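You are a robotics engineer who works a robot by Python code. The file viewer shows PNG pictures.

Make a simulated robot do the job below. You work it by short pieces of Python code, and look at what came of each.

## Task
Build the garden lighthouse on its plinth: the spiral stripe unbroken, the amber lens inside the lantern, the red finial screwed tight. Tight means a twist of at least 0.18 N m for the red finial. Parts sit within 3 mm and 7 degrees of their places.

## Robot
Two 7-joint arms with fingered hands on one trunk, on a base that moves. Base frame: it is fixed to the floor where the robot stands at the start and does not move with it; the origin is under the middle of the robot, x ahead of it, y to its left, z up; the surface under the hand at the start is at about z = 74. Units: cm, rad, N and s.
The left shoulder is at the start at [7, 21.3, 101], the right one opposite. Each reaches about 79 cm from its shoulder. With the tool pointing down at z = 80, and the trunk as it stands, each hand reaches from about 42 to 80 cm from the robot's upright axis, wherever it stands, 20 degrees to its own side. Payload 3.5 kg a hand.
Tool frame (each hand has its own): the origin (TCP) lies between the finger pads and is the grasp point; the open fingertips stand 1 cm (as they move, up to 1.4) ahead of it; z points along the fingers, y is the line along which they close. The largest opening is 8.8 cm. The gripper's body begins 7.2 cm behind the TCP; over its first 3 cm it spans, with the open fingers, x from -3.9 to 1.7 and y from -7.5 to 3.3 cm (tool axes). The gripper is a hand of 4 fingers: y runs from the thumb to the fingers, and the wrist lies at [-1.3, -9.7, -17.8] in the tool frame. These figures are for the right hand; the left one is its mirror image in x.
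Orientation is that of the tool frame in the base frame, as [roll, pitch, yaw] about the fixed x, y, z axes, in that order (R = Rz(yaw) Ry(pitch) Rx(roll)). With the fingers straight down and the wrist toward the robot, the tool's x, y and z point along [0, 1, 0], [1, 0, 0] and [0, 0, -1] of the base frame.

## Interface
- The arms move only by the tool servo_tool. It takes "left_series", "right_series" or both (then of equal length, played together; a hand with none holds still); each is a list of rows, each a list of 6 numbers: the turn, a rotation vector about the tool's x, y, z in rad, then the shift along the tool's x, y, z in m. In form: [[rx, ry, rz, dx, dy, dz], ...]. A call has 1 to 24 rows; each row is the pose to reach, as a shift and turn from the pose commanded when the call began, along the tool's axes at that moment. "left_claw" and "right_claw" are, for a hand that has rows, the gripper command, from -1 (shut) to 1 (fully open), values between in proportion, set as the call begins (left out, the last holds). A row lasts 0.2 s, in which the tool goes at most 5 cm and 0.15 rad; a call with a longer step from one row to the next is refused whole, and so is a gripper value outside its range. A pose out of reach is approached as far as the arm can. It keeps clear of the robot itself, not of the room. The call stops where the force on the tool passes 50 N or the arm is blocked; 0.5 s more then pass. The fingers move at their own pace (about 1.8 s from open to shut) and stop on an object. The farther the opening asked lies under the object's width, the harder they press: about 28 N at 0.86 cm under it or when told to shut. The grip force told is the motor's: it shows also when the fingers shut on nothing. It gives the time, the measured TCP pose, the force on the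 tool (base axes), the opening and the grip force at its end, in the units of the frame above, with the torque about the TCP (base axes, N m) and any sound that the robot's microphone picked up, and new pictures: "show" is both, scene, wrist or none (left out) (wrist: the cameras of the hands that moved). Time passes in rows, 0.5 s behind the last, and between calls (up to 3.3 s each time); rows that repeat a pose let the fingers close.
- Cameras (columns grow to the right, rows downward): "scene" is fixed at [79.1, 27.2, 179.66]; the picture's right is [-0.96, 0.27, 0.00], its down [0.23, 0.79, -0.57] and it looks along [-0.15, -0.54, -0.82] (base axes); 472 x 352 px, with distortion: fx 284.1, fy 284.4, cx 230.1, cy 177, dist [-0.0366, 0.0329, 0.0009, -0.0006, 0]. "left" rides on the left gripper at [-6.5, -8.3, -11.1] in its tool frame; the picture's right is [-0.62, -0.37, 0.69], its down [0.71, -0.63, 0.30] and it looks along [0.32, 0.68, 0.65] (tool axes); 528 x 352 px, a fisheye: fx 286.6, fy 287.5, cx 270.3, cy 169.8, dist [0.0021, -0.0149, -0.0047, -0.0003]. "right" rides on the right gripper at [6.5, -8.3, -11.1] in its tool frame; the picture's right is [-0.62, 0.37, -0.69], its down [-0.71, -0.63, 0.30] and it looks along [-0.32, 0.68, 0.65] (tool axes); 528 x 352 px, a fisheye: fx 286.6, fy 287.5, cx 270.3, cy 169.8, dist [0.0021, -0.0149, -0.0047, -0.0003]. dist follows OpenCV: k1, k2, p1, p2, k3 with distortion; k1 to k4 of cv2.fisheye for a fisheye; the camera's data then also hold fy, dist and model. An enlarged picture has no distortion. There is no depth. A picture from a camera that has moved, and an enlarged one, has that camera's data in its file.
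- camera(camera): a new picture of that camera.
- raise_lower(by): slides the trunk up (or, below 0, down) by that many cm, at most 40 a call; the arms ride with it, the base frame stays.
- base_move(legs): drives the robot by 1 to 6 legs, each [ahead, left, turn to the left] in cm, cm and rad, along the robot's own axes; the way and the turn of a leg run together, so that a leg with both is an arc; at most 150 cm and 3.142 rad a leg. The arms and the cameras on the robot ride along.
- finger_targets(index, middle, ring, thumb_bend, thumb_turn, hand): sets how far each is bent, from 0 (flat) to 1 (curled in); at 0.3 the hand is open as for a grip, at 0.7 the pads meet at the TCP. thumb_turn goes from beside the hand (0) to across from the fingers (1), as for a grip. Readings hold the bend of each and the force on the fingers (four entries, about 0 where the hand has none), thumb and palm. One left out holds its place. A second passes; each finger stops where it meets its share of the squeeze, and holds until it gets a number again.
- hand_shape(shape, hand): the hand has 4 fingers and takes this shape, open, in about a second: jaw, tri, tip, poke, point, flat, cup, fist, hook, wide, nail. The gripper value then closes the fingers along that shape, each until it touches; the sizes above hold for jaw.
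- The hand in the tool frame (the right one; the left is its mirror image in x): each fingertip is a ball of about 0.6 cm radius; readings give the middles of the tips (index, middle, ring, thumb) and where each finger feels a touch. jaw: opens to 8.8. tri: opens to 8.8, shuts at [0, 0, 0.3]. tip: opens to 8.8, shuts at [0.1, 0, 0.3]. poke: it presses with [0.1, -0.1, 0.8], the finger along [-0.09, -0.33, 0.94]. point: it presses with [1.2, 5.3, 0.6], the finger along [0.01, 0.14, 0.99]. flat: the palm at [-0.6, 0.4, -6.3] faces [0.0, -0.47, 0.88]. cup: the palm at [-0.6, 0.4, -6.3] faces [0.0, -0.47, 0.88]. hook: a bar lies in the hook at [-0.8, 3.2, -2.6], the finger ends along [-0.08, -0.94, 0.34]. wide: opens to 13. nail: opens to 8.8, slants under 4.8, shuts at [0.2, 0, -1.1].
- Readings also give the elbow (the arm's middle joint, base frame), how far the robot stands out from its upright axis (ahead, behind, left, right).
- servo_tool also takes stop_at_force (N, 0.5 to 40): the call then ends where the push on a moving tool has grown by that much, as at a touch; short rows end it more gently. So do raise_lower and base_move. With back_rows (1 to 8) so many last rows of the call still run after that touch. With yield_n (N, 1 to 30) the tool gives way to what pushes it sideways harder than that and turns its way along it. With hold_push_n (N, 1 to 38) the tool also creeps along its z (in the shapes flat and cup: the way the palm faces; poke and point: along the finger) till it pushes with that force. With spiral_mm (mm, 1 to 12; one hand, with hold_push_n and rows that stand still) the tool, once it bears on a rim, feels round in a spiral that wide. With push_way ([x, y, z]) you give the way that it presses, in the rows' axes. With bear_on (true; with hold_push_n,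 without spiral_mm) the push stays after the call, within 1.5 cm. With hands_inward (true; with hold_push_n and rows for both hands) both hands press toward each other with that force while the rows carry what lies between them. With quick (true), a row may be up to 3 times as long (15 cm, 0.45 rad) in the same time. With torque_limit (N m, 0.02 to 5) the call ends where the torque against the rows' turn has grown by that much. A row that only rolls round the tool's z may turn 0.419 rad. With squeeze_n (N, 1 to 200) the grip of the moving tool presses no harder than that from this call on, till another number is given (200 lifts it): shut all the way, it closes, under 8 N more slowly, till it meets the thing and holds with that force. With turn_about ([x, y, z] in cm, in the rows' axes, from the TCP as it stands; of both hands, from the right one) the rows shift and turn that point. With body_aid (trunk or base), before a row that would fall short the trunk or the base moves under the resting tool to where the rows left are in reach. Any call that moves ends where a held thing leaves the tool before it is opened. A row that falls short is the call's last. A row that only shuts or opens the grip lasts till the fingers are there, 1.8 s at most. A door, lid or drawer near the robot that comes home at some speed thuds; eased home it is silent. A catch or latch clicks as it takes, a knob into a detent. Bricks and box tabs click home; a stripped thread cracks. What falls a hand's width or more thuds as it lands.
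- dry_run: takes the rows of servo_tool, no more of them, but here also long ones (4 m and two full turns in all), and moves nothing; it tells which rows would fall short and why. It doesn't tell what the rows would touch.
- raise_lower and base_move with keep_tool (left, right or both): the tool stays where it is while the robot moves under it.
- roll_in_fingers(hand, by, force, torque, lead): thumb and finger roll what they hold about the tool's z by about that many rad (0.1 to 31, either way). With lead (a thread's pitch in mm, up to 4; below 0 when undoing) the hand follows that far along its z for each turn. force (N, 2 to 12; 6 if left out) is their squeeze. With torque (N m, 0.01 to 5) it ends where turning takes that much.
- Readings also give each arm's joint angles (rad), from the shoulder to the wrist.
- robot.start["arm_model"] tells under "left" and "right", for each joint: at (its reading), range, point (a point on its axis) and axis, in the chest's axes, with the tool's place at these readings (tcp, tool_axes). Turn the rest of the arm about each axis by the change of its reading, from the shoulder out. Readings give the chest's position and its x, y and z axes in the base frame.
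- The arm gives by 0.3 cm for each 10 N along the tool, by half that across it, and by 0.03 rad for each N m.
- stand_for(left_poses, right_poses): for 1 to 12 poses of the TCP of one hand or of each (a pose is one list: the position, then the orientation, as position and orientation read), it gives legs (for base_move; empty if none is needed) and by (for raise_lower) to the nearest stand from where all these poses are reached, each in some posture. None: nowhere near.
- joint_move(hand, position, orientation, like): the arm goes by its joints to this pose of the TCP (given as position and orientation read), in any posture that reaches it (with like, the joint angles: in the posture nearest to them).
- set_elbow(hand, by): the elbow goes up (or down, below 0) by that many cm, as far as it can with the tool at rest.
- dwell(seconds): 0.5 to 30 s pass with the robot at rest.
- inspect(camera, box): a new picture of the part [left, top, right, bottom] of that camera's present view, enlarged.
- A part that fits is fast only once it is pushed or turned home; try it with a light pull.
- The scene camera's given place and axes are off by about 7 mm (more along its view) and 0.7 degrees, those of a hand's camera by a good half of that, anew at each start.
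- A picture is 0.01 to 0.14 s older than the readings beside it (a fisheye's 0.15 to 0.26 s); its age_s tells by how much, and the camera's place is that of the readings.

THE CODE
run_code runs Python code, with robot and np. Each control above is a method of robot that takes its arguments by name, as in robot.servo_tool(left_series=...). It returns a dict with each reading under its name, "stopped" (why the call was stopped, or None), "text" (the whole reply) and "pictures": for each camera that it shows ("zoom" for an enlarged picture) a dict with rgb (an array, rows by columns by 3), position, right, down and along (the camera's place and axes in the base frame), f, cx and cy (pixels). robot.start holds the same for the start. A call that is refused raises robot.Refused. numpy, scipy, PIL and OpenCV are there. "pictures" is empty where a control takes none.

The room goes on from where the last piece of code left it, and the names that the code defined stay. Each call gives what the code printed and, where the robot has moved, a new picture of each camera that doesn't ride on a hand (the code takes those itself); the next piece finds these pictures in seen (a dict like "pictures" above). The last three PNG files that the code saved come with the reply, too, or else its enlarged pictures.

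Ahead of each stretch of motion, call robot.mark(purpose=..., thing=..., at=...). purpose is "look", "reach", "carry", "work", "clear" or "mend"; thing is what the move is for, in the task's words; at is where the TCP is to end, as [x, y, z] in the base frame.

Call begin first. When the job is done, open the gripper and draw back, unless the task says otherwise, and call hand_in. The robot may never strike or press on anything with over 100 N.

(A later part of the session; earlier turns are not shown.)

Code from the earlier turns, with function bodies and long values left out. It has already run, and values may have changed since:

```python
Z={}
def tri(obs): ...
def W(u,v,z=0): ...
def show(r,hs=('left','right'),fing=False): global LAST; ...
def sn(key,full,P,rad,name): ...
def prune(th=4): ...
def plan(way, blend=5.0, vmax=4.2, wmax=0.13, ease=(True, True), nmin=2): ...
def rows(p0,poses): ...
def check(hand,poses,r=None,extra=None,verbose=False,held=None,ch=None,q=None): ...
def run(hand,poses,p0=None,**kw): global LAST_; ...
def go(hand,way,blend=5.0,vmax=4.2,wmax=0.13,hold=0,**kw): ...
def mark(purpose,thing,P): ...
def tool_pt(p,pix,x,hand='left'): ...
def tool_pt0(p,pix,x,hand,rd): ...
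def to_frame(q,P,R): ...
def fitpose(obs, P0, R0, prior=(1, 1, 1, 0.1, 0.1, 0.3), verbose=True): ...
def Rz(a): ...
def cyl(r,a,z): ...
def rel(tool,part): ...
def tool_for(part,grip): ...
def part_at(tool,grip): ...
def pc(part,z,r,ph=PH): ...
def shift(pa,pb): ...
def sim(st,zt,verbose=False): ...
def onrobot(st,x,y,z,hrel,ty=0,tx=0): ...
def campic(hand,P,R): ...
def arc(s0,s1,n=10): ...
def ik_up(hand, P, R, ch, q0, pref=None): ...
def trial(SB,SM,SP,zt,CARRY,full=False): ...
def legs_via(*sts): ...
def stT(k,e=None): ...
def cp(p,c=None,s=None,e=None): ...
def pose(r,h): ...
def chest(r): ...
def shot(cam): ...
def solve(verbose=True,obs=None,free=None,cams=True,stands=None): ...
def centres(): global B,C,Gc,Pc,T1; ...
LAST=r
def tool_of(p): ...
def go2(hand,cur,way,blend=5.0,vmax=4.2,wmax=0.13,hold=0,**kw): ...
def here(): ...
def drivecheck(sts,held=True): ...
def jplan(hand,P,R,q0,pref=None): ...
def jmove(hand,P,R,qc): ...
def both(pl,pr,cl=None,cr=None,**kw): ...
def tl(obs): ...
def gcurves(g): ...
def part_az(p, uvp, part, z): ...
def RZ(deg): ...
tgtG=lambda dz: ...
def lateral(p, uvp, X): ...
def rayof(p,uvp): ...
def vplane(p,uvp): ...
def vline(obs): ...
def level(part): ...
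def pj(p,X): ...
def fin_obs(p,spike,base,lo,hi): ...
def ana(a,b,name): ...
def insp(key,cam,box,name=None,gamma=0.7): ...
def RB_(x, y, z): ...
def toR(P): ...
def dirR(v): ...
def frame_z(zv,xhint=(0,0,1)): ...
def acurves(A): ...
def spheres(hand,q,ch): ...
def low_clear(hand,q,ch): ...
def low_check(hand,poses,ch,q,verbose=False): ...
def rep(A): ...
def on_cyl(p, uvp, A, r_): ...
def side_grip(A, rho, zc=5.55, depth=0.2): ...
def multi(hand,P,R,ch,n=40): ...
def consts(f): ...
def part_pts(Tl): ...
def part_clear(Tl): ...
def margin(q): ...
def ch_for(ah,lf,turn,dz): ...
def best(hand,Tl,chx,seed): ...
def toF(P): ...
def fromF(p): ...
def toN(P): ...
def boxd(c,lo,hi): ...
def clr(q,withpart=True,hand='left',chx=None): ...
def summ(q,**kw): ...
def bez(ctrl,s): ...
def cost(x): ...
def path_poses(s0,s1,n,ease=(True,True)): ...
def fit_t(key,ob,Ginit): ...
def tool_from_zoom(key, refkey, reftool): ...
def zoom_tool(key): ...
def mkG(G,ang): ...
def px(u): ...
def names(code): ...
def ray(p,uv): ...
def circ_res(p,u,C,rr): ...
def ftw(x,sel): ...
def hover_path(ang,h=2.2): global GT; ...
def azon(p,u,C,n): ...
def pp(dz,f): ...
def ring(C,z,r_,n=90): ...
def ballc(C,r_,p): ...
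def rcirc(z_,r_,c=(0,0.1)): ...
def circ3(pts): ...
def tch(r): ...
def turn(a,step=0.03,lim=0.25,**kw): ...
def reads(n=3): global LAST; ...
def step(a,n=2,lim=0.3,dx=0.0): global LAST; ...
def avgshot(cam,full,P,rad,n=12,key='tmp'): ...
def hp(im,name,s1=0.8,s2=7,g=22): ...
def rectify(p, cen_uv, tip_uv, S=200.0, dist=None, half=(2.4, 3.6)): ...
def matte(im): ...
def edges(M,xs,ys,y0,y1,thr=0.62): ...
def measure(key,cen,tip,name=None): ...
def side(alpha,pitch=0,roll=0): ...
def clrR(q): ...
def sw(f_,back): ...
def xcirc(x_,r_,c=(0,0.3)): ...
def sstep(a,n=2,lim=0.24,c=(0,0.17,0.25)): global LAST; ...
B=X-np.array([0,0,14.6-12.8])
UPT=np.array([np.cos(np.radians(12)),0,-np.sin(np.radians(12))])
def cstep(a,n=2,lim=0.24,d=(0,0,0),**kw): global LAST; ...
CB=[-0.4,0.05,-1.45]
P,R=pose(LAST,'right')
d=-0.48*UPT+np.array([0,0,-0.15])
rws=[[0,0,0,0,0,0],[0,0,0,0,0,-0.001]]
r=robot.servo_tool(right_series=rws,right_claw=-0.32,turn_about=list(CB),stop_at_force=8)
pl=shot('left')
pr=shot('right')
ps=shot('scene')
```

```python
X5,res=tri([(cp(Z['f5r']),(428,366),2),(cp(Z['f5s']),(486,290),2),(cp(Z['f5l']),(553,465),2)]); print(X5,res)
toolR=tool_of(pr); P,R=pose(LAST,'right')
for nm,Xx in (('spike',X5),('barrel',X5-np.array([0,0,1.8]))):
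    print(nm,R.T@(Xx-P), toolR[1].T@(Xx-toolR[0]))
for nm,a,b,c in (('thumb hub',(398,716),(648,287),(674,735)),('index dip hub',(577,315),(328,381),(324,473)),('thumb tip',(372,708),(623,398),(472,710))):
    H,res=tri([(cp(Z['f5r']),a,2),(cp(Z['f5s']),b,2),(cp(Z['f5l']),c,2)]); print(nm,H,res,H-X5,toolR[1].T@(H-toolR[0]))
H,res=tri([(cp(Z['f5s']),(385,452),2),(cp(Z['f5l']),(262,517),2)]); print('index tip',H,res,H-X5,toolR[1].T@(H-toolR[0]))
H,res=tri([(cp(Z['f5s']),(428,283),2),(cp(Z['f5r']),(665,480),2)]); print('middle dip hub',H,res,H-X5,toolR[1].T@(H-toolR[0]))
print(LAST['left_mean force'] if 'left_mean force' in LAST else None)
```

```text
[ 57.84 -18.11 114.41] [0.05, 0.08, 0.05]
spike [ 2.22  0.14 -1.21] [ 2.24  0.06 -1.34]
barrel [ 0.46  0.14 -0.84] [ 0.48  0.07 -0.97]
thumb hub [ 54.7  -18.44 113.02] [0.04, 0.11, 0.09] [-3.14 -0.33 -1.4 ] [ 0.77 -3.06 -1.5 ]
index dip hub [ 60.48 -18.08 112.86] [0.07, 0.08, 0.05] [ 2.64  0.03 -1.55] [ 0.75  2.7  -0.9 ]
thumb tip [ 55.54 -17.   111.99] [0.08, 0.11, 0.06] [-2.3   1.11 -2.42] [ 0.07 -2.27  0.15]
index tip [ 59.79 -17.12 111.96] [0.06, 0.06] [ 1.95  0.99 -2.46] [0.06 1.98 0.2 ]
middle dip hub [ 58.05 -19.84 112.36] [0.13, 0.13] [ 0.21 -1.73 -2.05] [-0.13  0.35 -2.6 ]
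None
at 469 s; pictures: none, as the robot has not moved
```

```python
P,R=pose(LAST,'right')
d=0.25*UPT+np.array([0,0.1,0])
mark('reach','red finial',P+R@d)
r=robot.servo_tool(right_series=[[0,0,0,*map(float,d/100)]]); show(r,('left','right'),True)
FW=np.array([np.sin(np.radians(12)),0,np.cos(np.radians(12))])
r=robot.servo_tool(right_series=[[0,0,0,*map(float,FW*f/100)] for f in (0.0,0.12,0.25,0.3)],right_claw=-1,squeeze_n=22); show(r,('left','right'),True)
pl=shot('left'); pr=shot('right'); ps=shot('scene')
sn('f6r',pr,B,5,'f6r.png'); sn('f6l',pl,B,5,'f6l.png'); sn('f6s',ps,B,6,'f6s.png')
```

```text
t 469.9 stopped: None base [ 9.39 15.9 ] 14.6 chest z 119.45 {}
  left uv [ 57.66  15.55 105.31] hd 33.5 z [ 0.55 -0.83  0.01] F [-0.7, 4.7, 3.4] M [-0.01, 0.03, 0.05] w 4.26 grip 7.5 q [0.651, 0.314, 1.758, 2.047, -0.742, 0.684, -1.241] elb [26.81 48.7  96.78]
   tips [[-0.74, 3.82, 0.39], [1.12, 3.73, 0.45], [2.7, 8.25, -1.98], [0.29, -1.97, 0.38]] bend [0.4, 0.4, 0.0, 0.66, 1.0] ff [4.5, 2.9, 0.0, 0.0, 8.2, 0.0] {'left_touch': [[-0.71, 3.73, 0.21], [1.16, 3.76, 0.52], None, [0.26, -1.79, 0.34]]}
  right uv [ 58.13  16.49 112.33] hd 30.2 z [-0.49  0.85 -0.2 ] F [0.2, -2.1, -1.7] M [0.02, 0.03, -0.02] w 2.87 grip 0.2 q [2.347, 0.634, -0.038, 1.915, -1.065, -0.286, 0.131] elb [ 44.26 -15.22 133.69]
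   tips [[-0.03, 2.09, 0.29], [-0.77, -0.32, -4.04], [-2.12, -0.59, -4.68], [0.04, -2.2, 0.32]] bend [0.56, 0.94, 0.95, 0.57, 1.0] ff [0.1, 2.7, 0.0, 0.0, 0.0, 0.0] {'right_touch': [None, [-0.64, 0.03, -2.12], None, None]}
t 472.1 stopped: None base [ 9.39 15.9 ] 14.6 chest z 119.45 {}
  left uv [ 57.72  15.51 105.42] hd 33.4 z [ 0.55 -0.83  0.01] F [-0.2, 1.1, 2.2] M [-0.01, 0.02, -0.03] w 4.25 grip 8.5 q [0.651, 0.314, 1.758, 2.046, -0.737, 0.684, -1.239] elb [26.81 48.7  96.78]
   tips [[-0.74, 3.82, 0.39], [1.12, 3.73, 0.45], [2.7, 8.25, -1.98], [0.29, -1.97, 0.38]] bend [0.4, 0.4, 0.0, 0.66, 1.0] ff [5.1, 2.9, 0.0, 0.1, 8.0, 0.0] {'left_touch': [[-0.64, 3.74, 0.38], [1.2, 3.81, 0.46], None, [0.37, -1.78, 0.34]]}
  right uv [ 58.01  16.77 112.3 ] hd 30.3 z [-0.49  0.85 -0.2 ] F [-0.4, -0.8, 0.0] M [0.0, 0.01, 0.03] w 1.38 grip 15.3 q [2.353, 0.628, -0.037, 1.927, -1.061, -0.279, 0.126] elb [ 44.32 -15.25 134.18]
   tips [[0.15, 0.81, 0.27], [-0.8, -0.22, -4.86], [-2.15, -0.56, -5.38], [0.05, -1.21, 0.18]] bend [0.69, 1.0, 1.0, 0.63, 1.0] ff [12.2, 5.7, 0.0, 0.0, 12.6, 0.0] {'right_touch': [[0.07, 0.97, -0.39], [-0.78, 0.61, -2.53], None, [-0.08, -1.23, -0.55]]}
at 472 s; pictures: scene, f6r.png, f6l.png, f6s.png
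```

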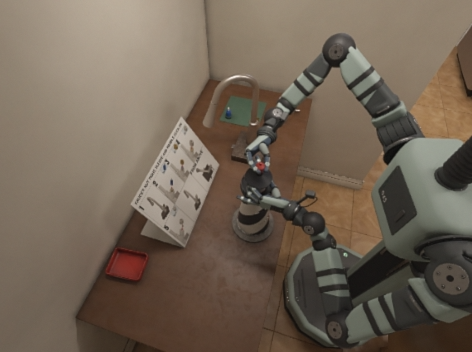

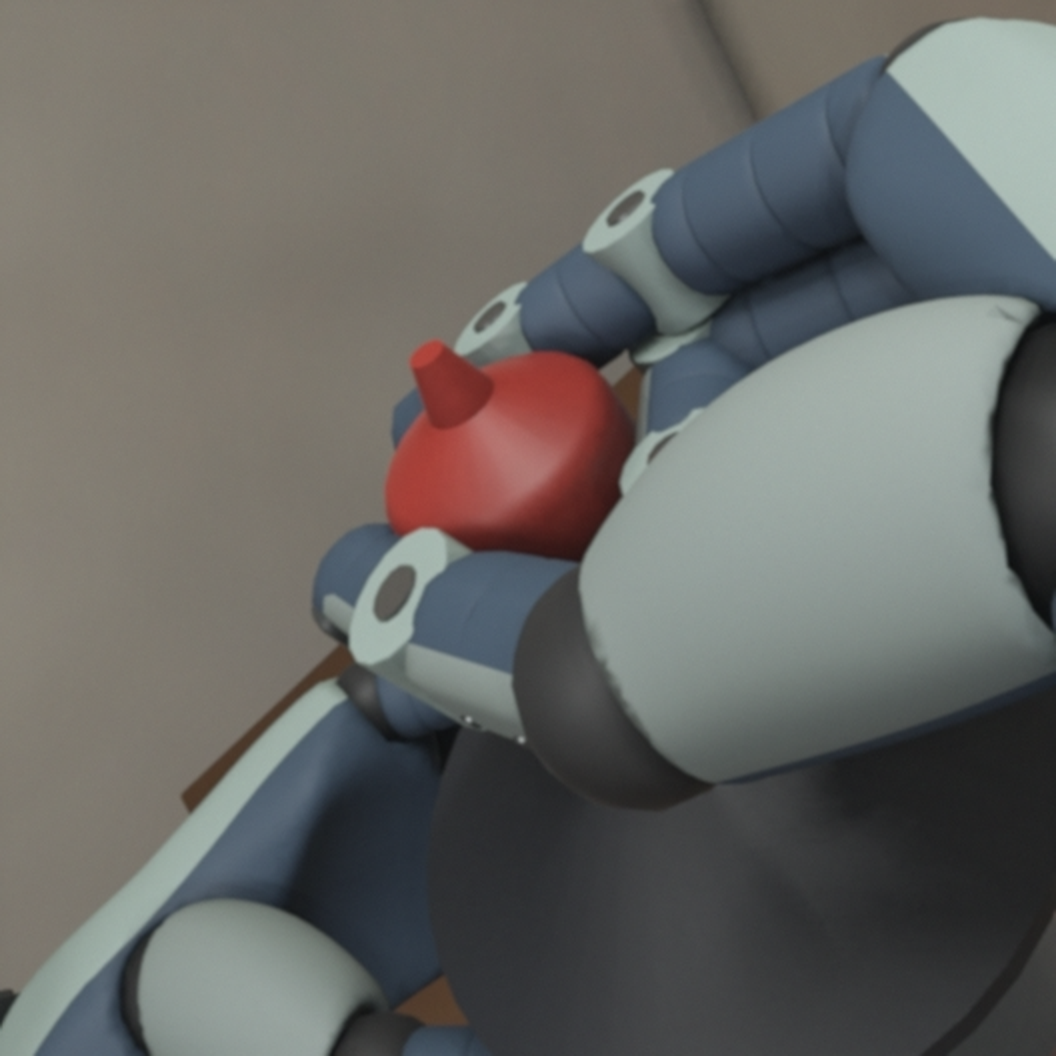

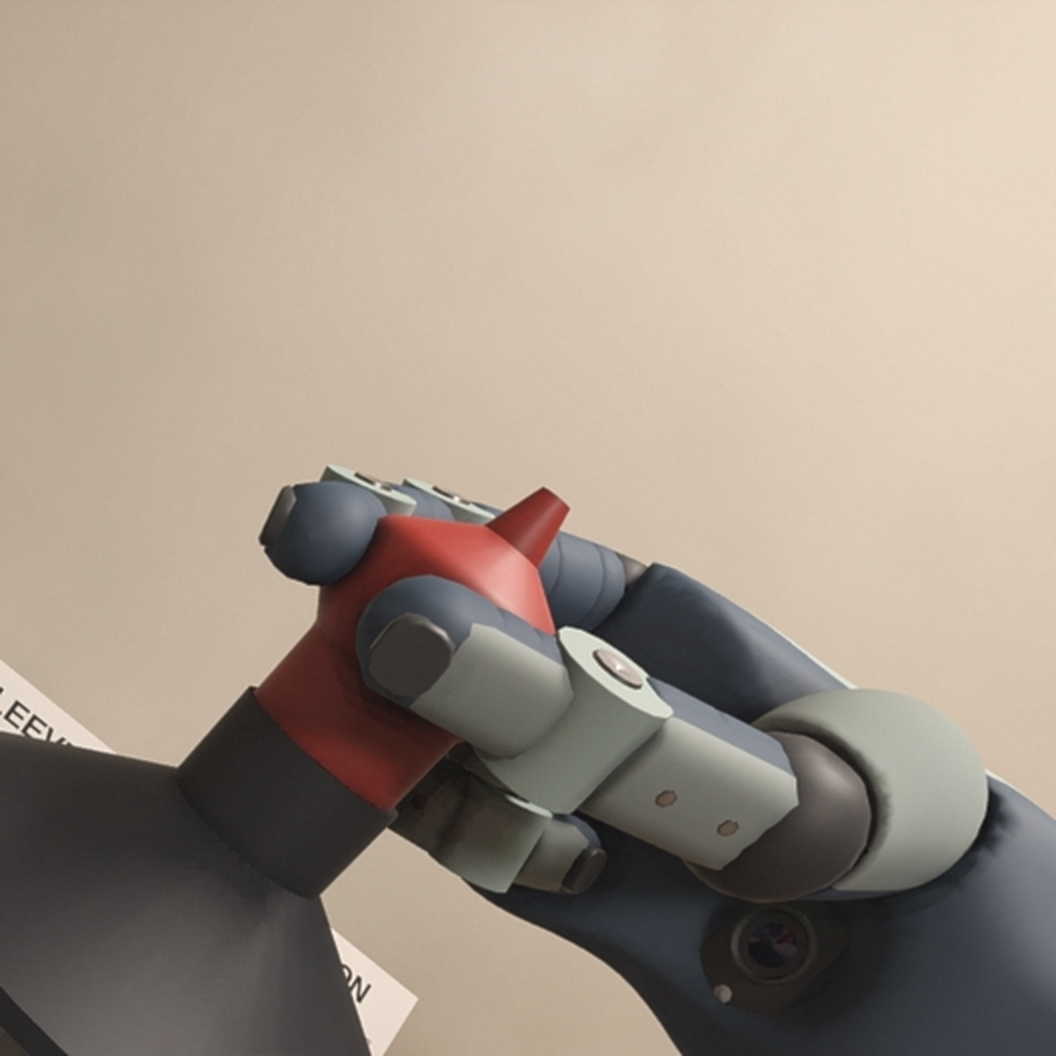

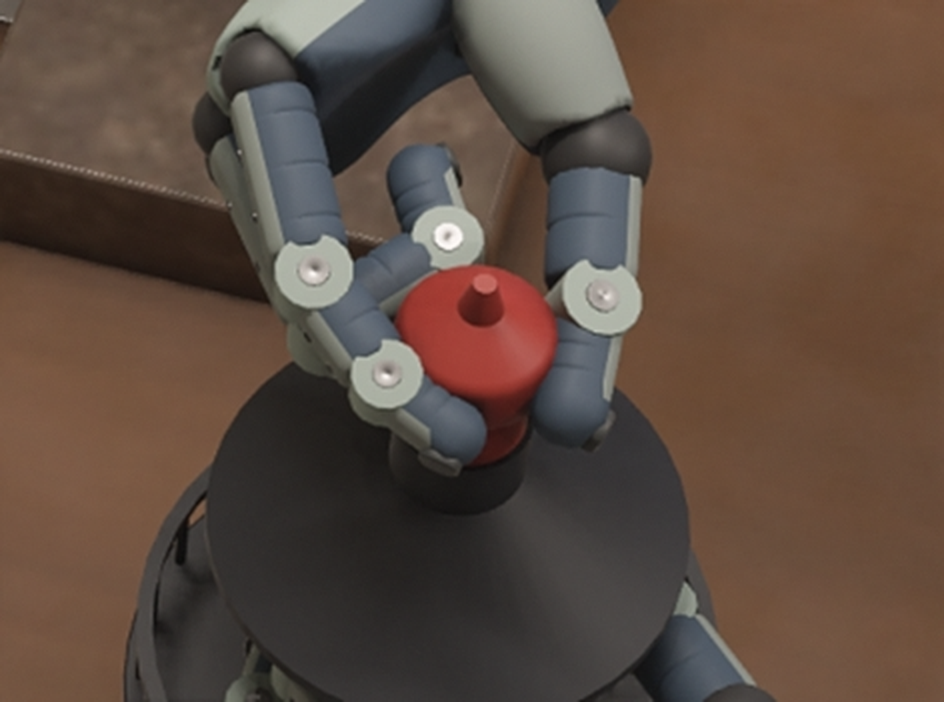

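```python
CB=[0.05,0.05,-1.3]
mark('work','red finial',pose(LAST,'right')[0])
r=cstep(0.06,3,0.22,right_claw=-1,squeeze_n=26); print(r['right_finger_force'])
pl=shot('left'); pr=shot('right'); ps=shot('scene')
sn('f7l',pl,B,5,'f7l.png'); sn('f7s',ps,B,6,'f7s.png')
```

```text
t 473.2 None [] MR [0.0, -0.03, 0.01] ML [-0.04, 0.1, 0.02] F [0.9, -1.3, -0.3] FL [-0.8, 0.7, 1.6] ff [19.5, 19.8, 0.1, 0.1, 23.5, 0.1] w 1.29 [[0.14, 0.71, -0.55], [-0.82, 0.56, -2.67], None, [0.21, -1.2, -0.82]] Lff [4.4, 2.6, 0.0, 0.0, 8.2, 0.1]
26.4
at 473 s; pictures: scene, f7l.png, f7s.png
```

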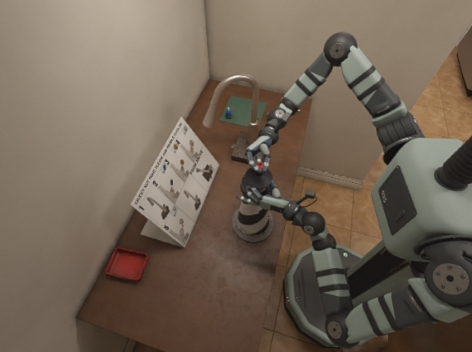

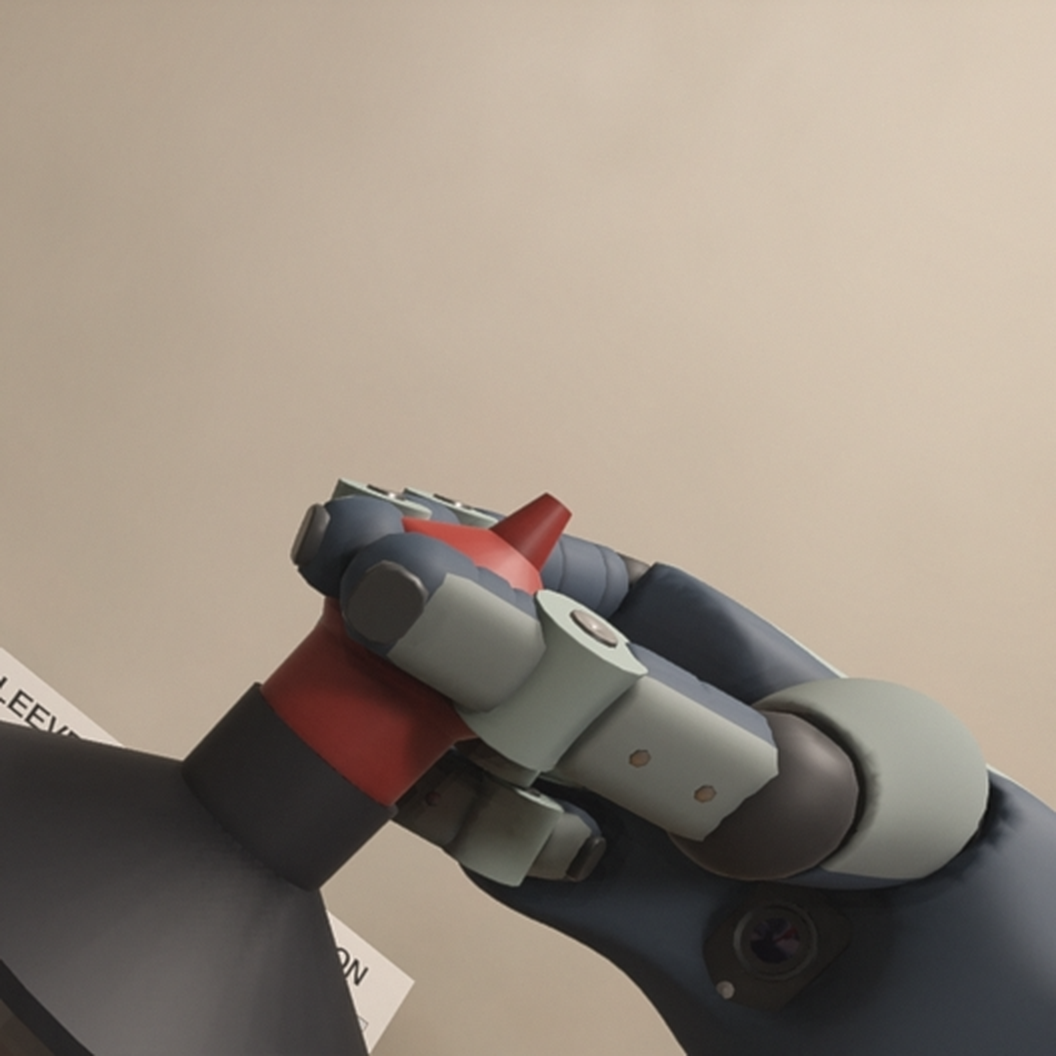

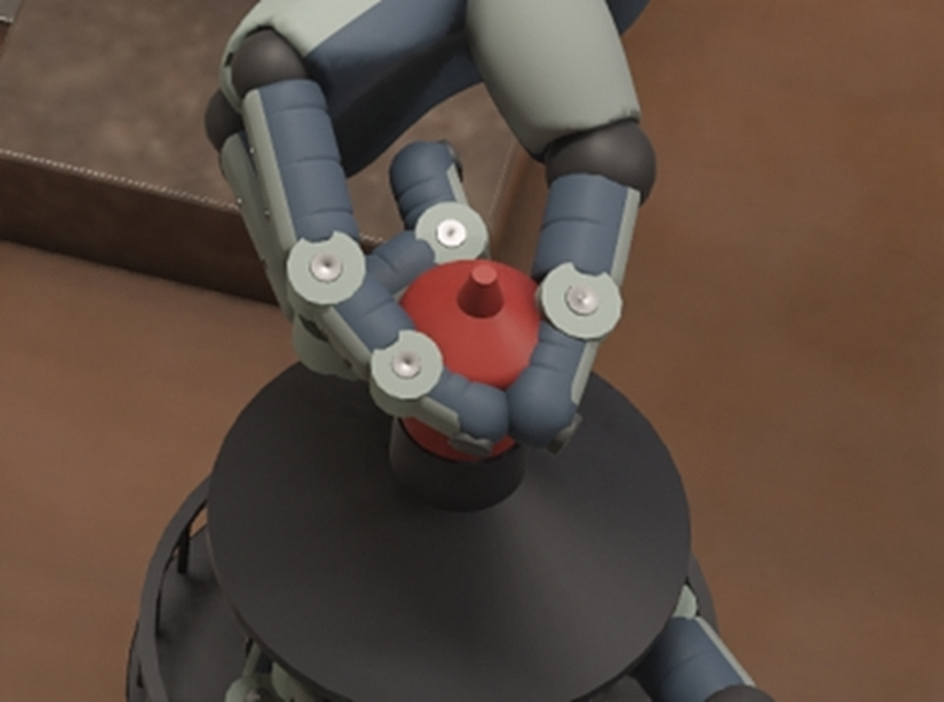

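```python
CB=[0.05,0.05,-1.45]
for i in range(3):
    r=cstep(0.07,2,0.24)
    if r['stopped'] or r['right_moment'][2]>0.19 or r['right_finger forces'][0]<10: break
pl=shot('left'); pr=shot('right'); ps=shot('scene')
sn('f8r',pr,B,5,'f8r.png');sn('f8l',pl,B,5,'f8l.png'); sn('f8s',ps,B,6,'f8s.png')
```

```text
t 474.1 None [] MR [-0.04, 0.0, 0.03] ML [0.02, 0.0, 0.02] F [1.0, 0.2, 0.1] FL [-1.5, -0.4, 1.8] ff [15.3, 13.5, 0.0, 0.0, 20.8, 0.1] w 0.95 [[0.12, 1.06, -0.96], [-0.79, 0.41, -2.82], None, [0.2, -1.21, -0.99]] Lff [4.3, 2.6, 0.0, 0.0, 7.9, 0.0]
t 475.0 None [] MR [-0.12, 0.03, 0.17] ML [0.0, 0.08, -0.14] F [0.0, -0.4, 0.1] FL [0.4, -1.1, 1.0] ff [12.3, 12.3, 0.0, 0.0, 19.1, 0.0] w 0.95 [[0.36, 1.09, -1.07], [-0.79, 0.46, -2.74], None, [0.21, -1.21, -0.98]] Lff [5.1, 2.9, 0.1, 0.1, 7.6, 0.0]
t 475.8 None [] MR [-0.05, 0.06, 0.18] ML [0.01, 0.08, -0.2] F [-0.6, 0.2, -1.0] FL [-0.1, -0.8, 0.0] ff [13.7, 13.5, 0.0, 0.0, 19.9, 0.0] w 0.95 [[0.49, 1.04, -1.09], [-0.8, 0.39, -2.74], None, [0.14, -1.08, -0.92]] Lff [5.8, 3.2, 0.1, 0.1, 7.7, 0.0]
at 476 s; pictures: scene, f8r.png, f8l.png, f8s.png
```

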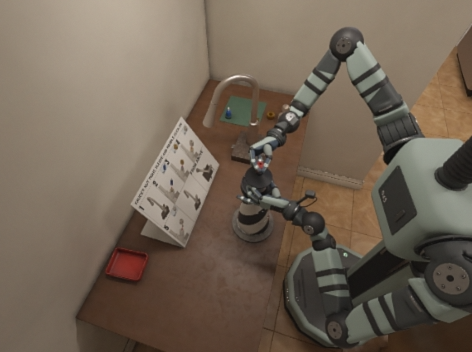

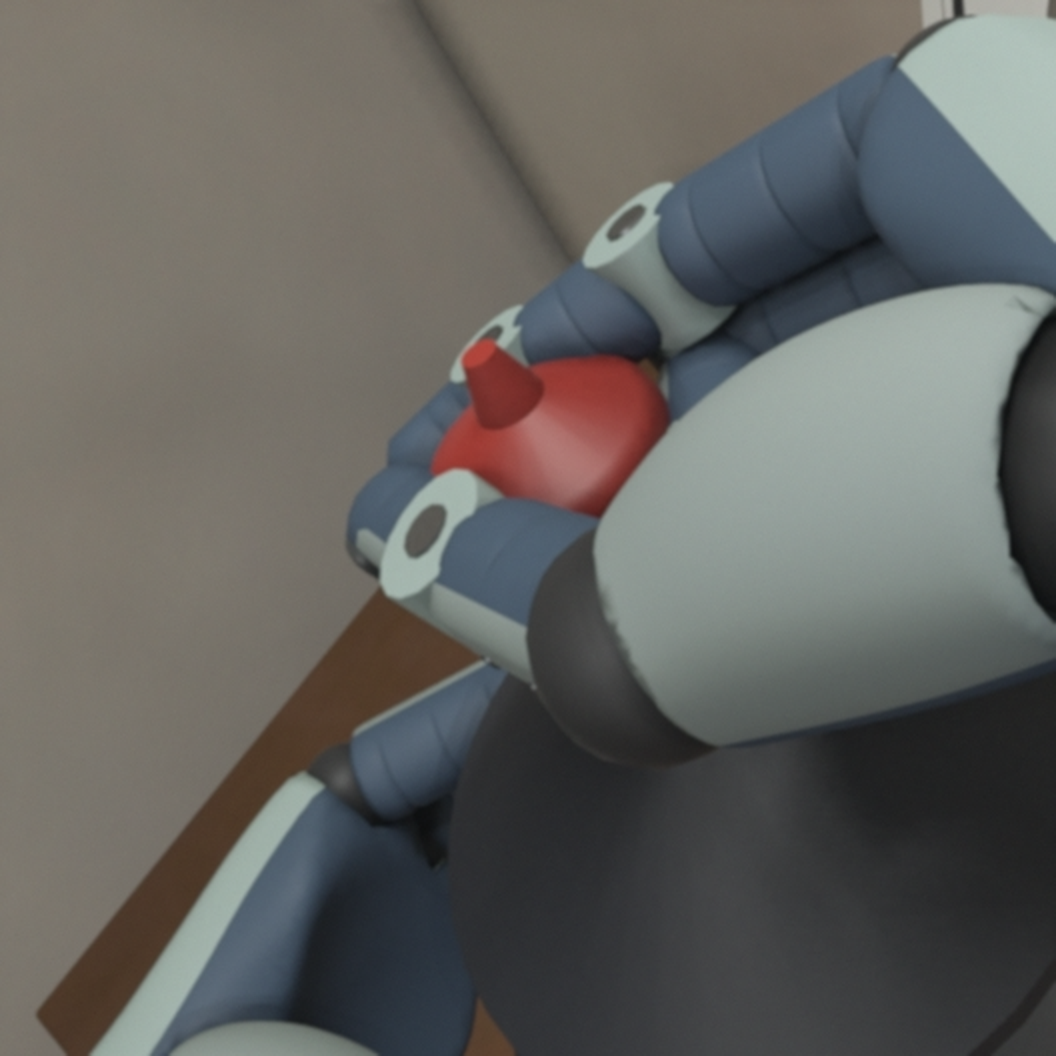

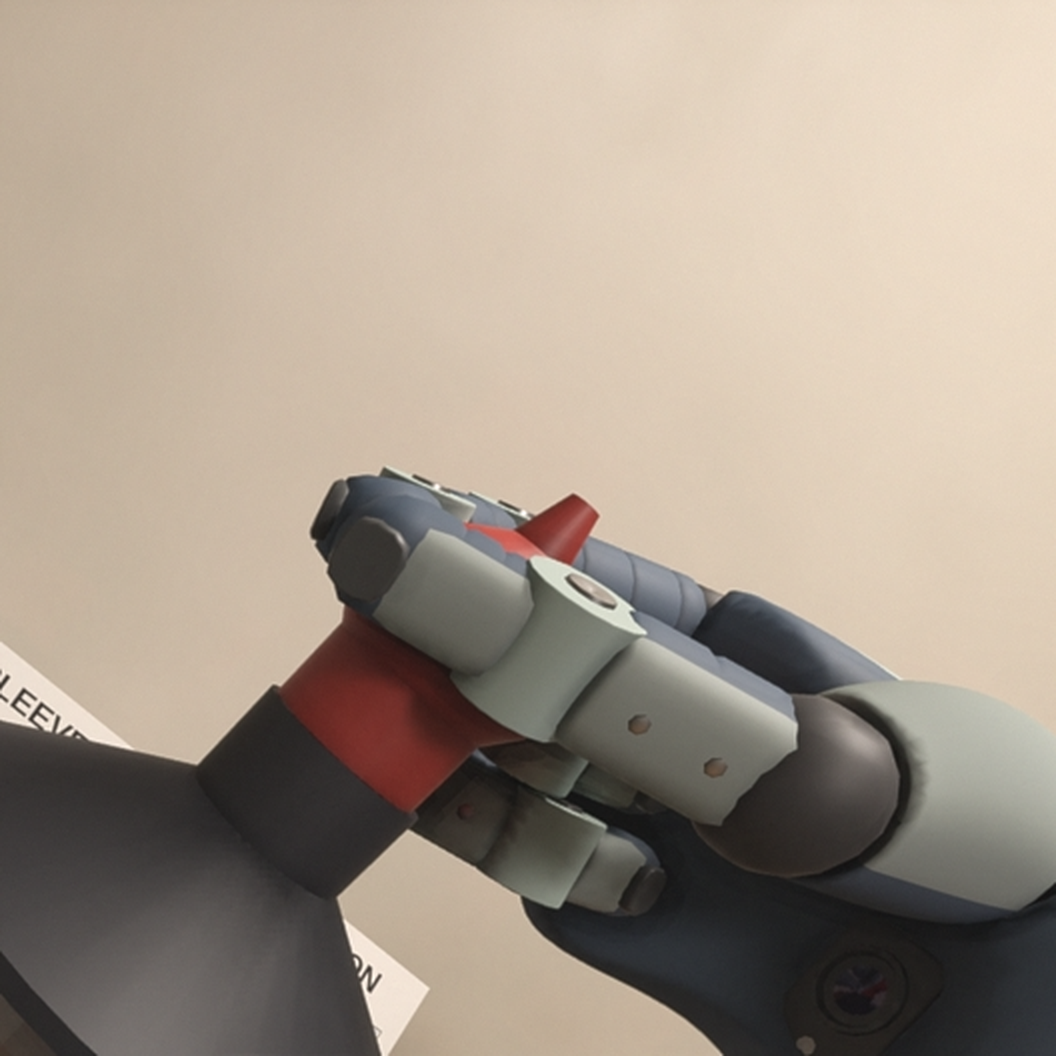

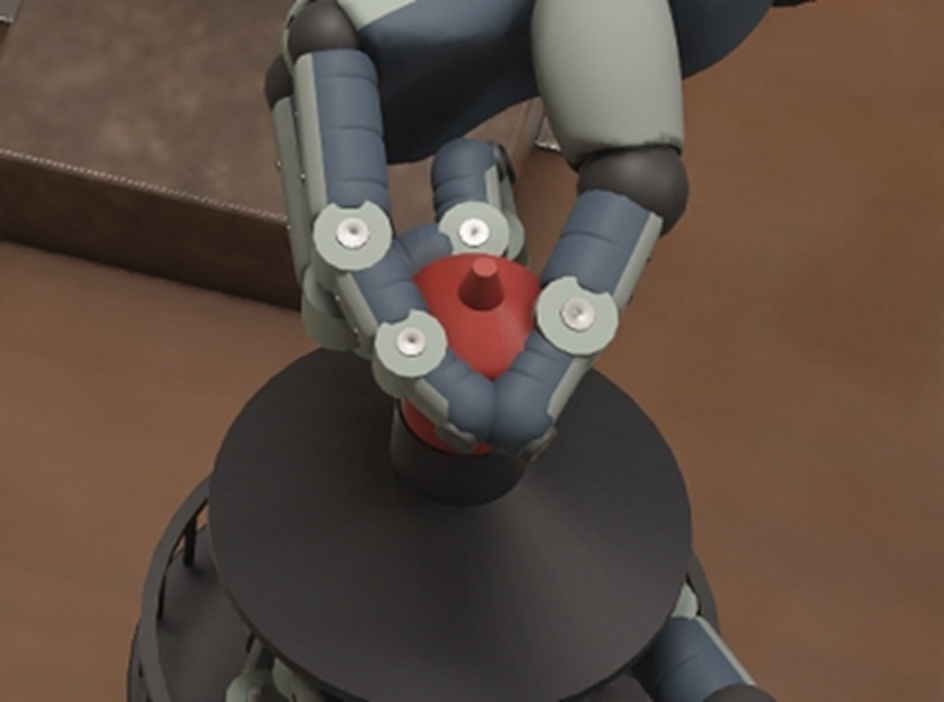

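```python
for i in range(2):
    r=cstep(0.07,2,0.1)
    if r['stopped'] or (r['right_moment'][2]-r['left_moment'][2])/2>0.225 or r['right_finger forces'][0]<8: break
show(r,('left','right'))
pl=shot('left'); pr=shot('right'); ps=shot('scene')
sn('f9r',pr,B,5,'f9r.png');sn('f9l',pl,B,5,'f9l.png'); sn('f9s',ps,B,6,'f9s.png')
```

```text
t 476.7 None [] MR [-0.07, -0.01, 0.02] ML [0.01, 0.04, -0.01] F [0.4, 2.9, 2.1] FL [-1.9, 0.1, -0.2] ff [12.1, 7.7, 0.0, 0.0, 15.9, 0.0] w 0.85 [[0.27, 1.19, -1.31], [-0.85, 0.54, -2.89], None, [0.18, -1.42, -1.63]] Lff [2.9, 1.2, 0.0, 0.0, 5.5, 0.0]
t 477.5 None [] MR [-0.1, -0.01, 0.18] ML [0.01, -0.13, -0.14] F [1.3, 0.2, 0.9] FL [-0.8, -1.3, -1.4] ff [15.4, 15.8, 0.0, 0.1, 26.6, 0.0] w 0.88 [[0.27, 1.11, -1.35], [-0.83, 0.59, -2.98], None, [0.19, -1.42, -1.62]] Lff [4.6, 2.9, 0.1, 0.0, 7.8, 0.1]
t 477.5 stopped: None base [ 9.39 15.9 ] 14.6 chest z 119.38 {}
  left uv [ 57.68  15.36 105.22] hd 33.1 z [ 0.55 -0.84  0.  ] F [-0.8, -1.3, -1.4] M [0.01, -0.13, -0.14] w 4.32 grip 7.7 q [0.653, 0.314, 1.756, 2.04, -0.733, 0.681, -1.237] elb [26.72 48.85 96.85]
  right uv [ 58.48  17.05 112.38] hd 7.4 z [-0.13  0.97 -0.2 ] F [1.3, 0.2, 0.9] M [-0.1, -0.01, 0.18] w 0.88 grip 25.8 q [2.477, 0.635, -0.098, 2.264, -0.97, 0.234, -0.023] elb [ 42.54 -15.97 136.6 ]
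at 478 s; pictures: scene, f9r.png, f9l.png, f9s.png
```

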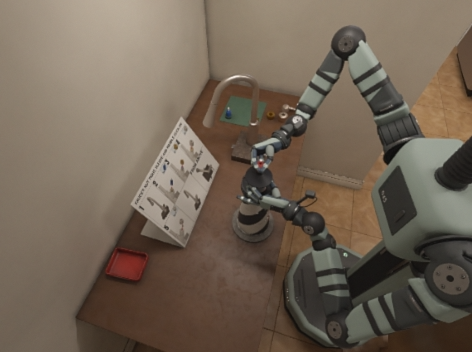

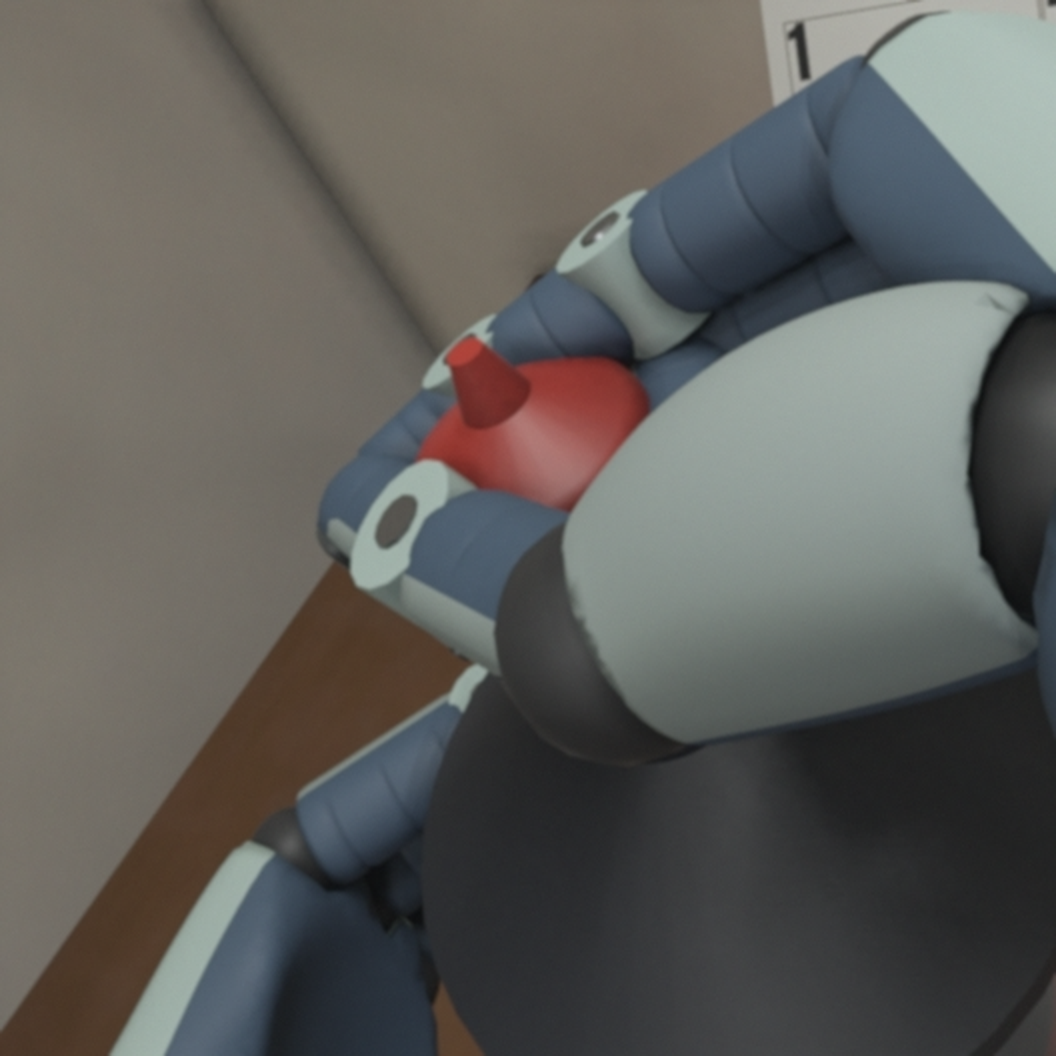

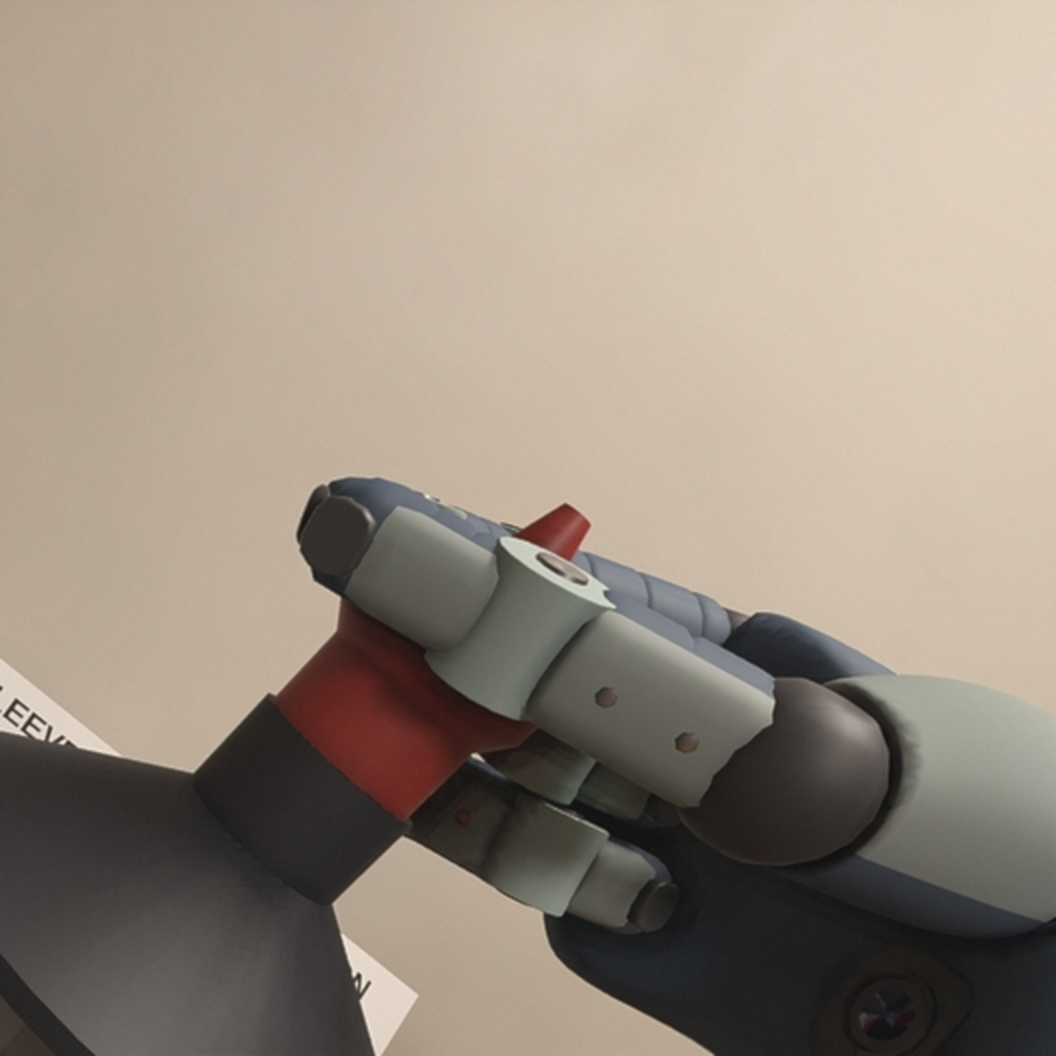

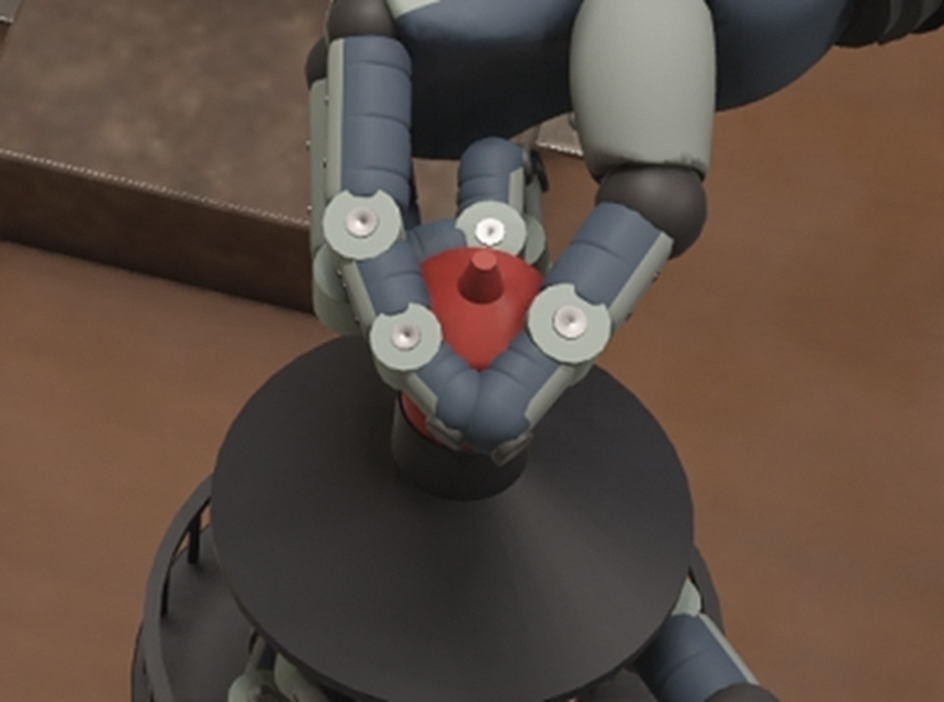

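```python
CB=[0.05,0.05,-1.55]
for i in range(3):
    r=cstep(0.018,1,0.12)
    m=(r['right_moment'][2]-r['left_moment'][2])/2
    if r['stopped'] or r['right_moment'][2]>0.225 or m<0.1: break
RS=reads(2)
```

```text
t 478.2 None [] MR [-0.14, 0.01, 0.24] ML [0.01, -0.05, -0.12] F [2.8, 0.3, 2.7] FL [-1.5, -0.6, -1.4] ff [15.8, 15.8, 0.1, 0.0, 26.5, 0.0] w 0.88 [[0.32, 1.06, -1.25], [-0.77, 0.34, -2.97], None, [0.17, -1.4, -1.56]] Lff [4.4, 2.5, 0.0, 0.0, 8.0, 0.0]
MzR [0.22, 0.24] MzL [-0.14, -0.16] ff [17.4, 15.4, 0.1, 0.0, 27.1, 0.1] w 0.84
[[0.28, 1.09, -1.33], [-0.78, 0.39, -3.04], [0.16, -1.38, -1.57]] (array([ 0.33, -0.15]), 1.24, array([ 92., 154., -98.]))
at 479 s; pictures: scene
```

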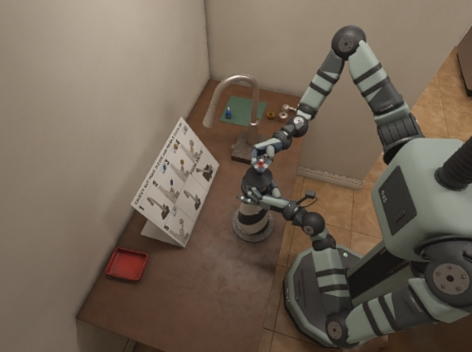

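```python
P,R=pose(LAST,'right')
for x in RS:
    F=np.array(x['right_mean force']); M=np.array(x['right_moment']); rr=R@np.array(CB)/100
    print(F,x['right_contact_force'],M,(M-np.cross(rr,F)).round(3),'left',x['left_mean force'],x['left_moment'])
print(RS[-1]['text'])
```

```text
[2.37 0.13 2.43] [2.7, 0.5, 2.3] [-0.13  0.02  0.22] [-0.1  -0.    0.19] left [-1.85, -0.39, -2.18] [0.05, -0.11, -0.14]
[ 2.19 -0.01  2.82] [1.6, 0.9, 3.1] [-0.13  0.01  0.24] [-0.09 -0.02  0.21] left [-1.3, 0.0, -2.6] [0.03, -0.08, -0.16]
clock: 479.2
left_position: [56.99, -18.15, 105.23]
left_orientation: [-0.366, 1.567, -1.926]
left_contact_force: [-1.8, -0.1, -2.2]
left_mean force: [-1.3, 0.0, -2.6]
left_moment: [0.03, -0.08, -0.16]
left_gripper_width: 4.32
left_finger_force: 7.0
left_shape: fingers
left_bend: [0.41, 0.41, 0.0, 0.66, 1.0]
left_finger forces: [4.3, 2.5, 0.0, 0.0, 8.0, 0.0]
left_fingertips: [[-0.65, 3.7, 0.5], [1.16, 3.85, 0.49], [2.7, 8.25, -1.98], [0.33, -1.95, 0.44]]
left_touch: [[-0.76, 3.55, 0.39], [1.14, 3.8, 0.36], -, [0.31, -1.95, 0.43]]
left_joint angles: [0.653, 0.316, 1.756, 2.042, -0.731, 0.679, -1.236]
left_elbow: [48.8, 26.8, 96.85]
right_position: [58.57, -17.13, 112.36]
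right_orientation: [3.114, -1.36, 1.142]
right_contact_force: [1.6, 0.9, 3.1]
right_mean force: [2.19, -0.01, 2.82]
right_moment: [-0.13, 0.01, 0.24]
right_gripper_width: 0.84
right_finger_force: 25.6
right_shape: tip
right_bend: [0.73, 1.0, 1.0, 0.66, 1.0]
right_finger forces: [17.4, 15.4, 0.1, 0.0, 27.1, 0.1]
right_fingertips: [[0.17, -0.03, 0.01], [-0.74, 0.07, -4.93], [-2.09, -0.39, -5.49], [0.16, -0.57, 0.02]]
right_touch: [[0.3, 1.06, -1.32], [-0.78, 0.33, -3.01], -, [0.16, -1.39, -1.56]]
right_joint angles: [2.478, 0.634, -0.096, 2.278, -0.969, 0.262, -0.033]
right_elbow: [27.02, -36.35, 136.48]
trunk travel left (down, up): [-75.8, 8.2]
robot x, y, heading: [16.47, 8.35, -0.313]
stands out: [54.5, 26.5, 33.6, 46.4]
chest position: [16.93, 7.83, 119.39]
chest axes: [[0.9511, -0.3089, -0.0028], [0.3089, 0.9511, 0.0009], [0.0024, -0.0017, 1.0]]
at 479 s; pictures: none, as the robot has not moved
```

```python
def tq(x):
    P,R=pose(x,'right'); F=np.array(x.get('right_mean force',x['right_contact_force'])); M=np.array(x['right_moment']); return round(float((M-np.cross(R@np.array(CB)/100,F))[2]),3)
r=cstep(0.02,1,0.12,d=(0,0.03,0)); print(tq(r))
RS=reads(2); print([tq(x) for x in RS],[x['right_mean force'] for x in RS])
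```

```text
t 479.7 None [] MR [-0.16, 0.02, 0.2] ML [0.02, -0.08, -0.17] F [1.5, 1.0, 3.3] FL [-0.8, -0.4, -2.9] ff [17.9, 14.7, 0.1, 0.0, 26.9, 0.0] w 0.83 [[0.33, 1.11, -1.33], [-0.79, 0.38, -3.03], None, [0.22, -1.37, -1.57]] Lff [4.8, 2.5, 0.1, 0.0, 7.7, 0.0]
0.186
MzR [0.22, 0.06] MzL [-0.14, -0.02] ff [17.3, 14.8, 0.1, 0.0, 27.5, 0.1] w 0.77
[[0.32, 1.08, -1.26], [-0.77, 0.4, -3.0], [0.23, -1.41, -1.59]] (array([ 0.34, -0.17]), 1.25, array([ 91., 153., -95.]))
[0.203, 0.046] [[1.36, 0.23, 2.98], [1.18, 0.26, 3.01]]
at 481 s; pictures: scene
```

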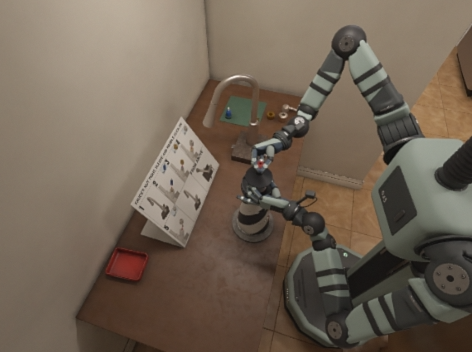

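```python
for x in RS:
    print([l for l in x['text'].splitlines() if not l.startswith(('left_','right_','chest','robot','trunk','stands','clock','right joints'))], x['left_touch'],x['left_fingertips'],x['left_finger forces'],x['right_moment'],x['left_moment'],x['right_fingertips'])
pl=shot('left'); pr=shot('right'); ps=shot('scene')
sn('f10r',pr,B,5,'f10r.png');sn('f10l',pl,B,5,'f10l.png'); sn('f10s',ps,B,6,'f10s.png')
```

```text
[] [[-0.67, 3.69, 0.4], [1.14, 3.71, 0.36], None, [0.2, -1.91, 0.42]] [[-0.65, 3.7, 0.5], [1.16, 3.85, 0.49], [2.7, 8.25, -1.98], [0.33, -1.95, 0.44]] [4.8, 2.5, 0.0, 0.0, 7.8, 0.1] [-0.14, 0.01, 0.22] [-0.01, -0.06, -0.14] [[0.17, -0.03, 0.01], [-0.74, 0.07, -4.93], [-2.09, -0.39, -5.49], [0.16, -0.57, 0.02]]
[] [[-0.71, 3.66, 0.46], [1.12, 3.68, 0.36], None, [0.19, -1.97, 0.42]] [[-0.65, 3.7, 0.5], [1.12, 3.68, 0.38], [2.7, 8.25, -1.98], [0.24, -2.19, 0.39]] [4.1, 2.2, 0.0, 0.0, 7.1, 0.0] [-0.19, -0.01, 0.06] [0.03, -0.07, -0.02] [[0.17, -0.03, 0.01], [-0.74, 0.07, -4.93], [-2.09, -0.39, -5.49], [0.39, -0.6, -0.01]]
at 481 s; pictures: f10r.png, f10l.png, f10s.png
```

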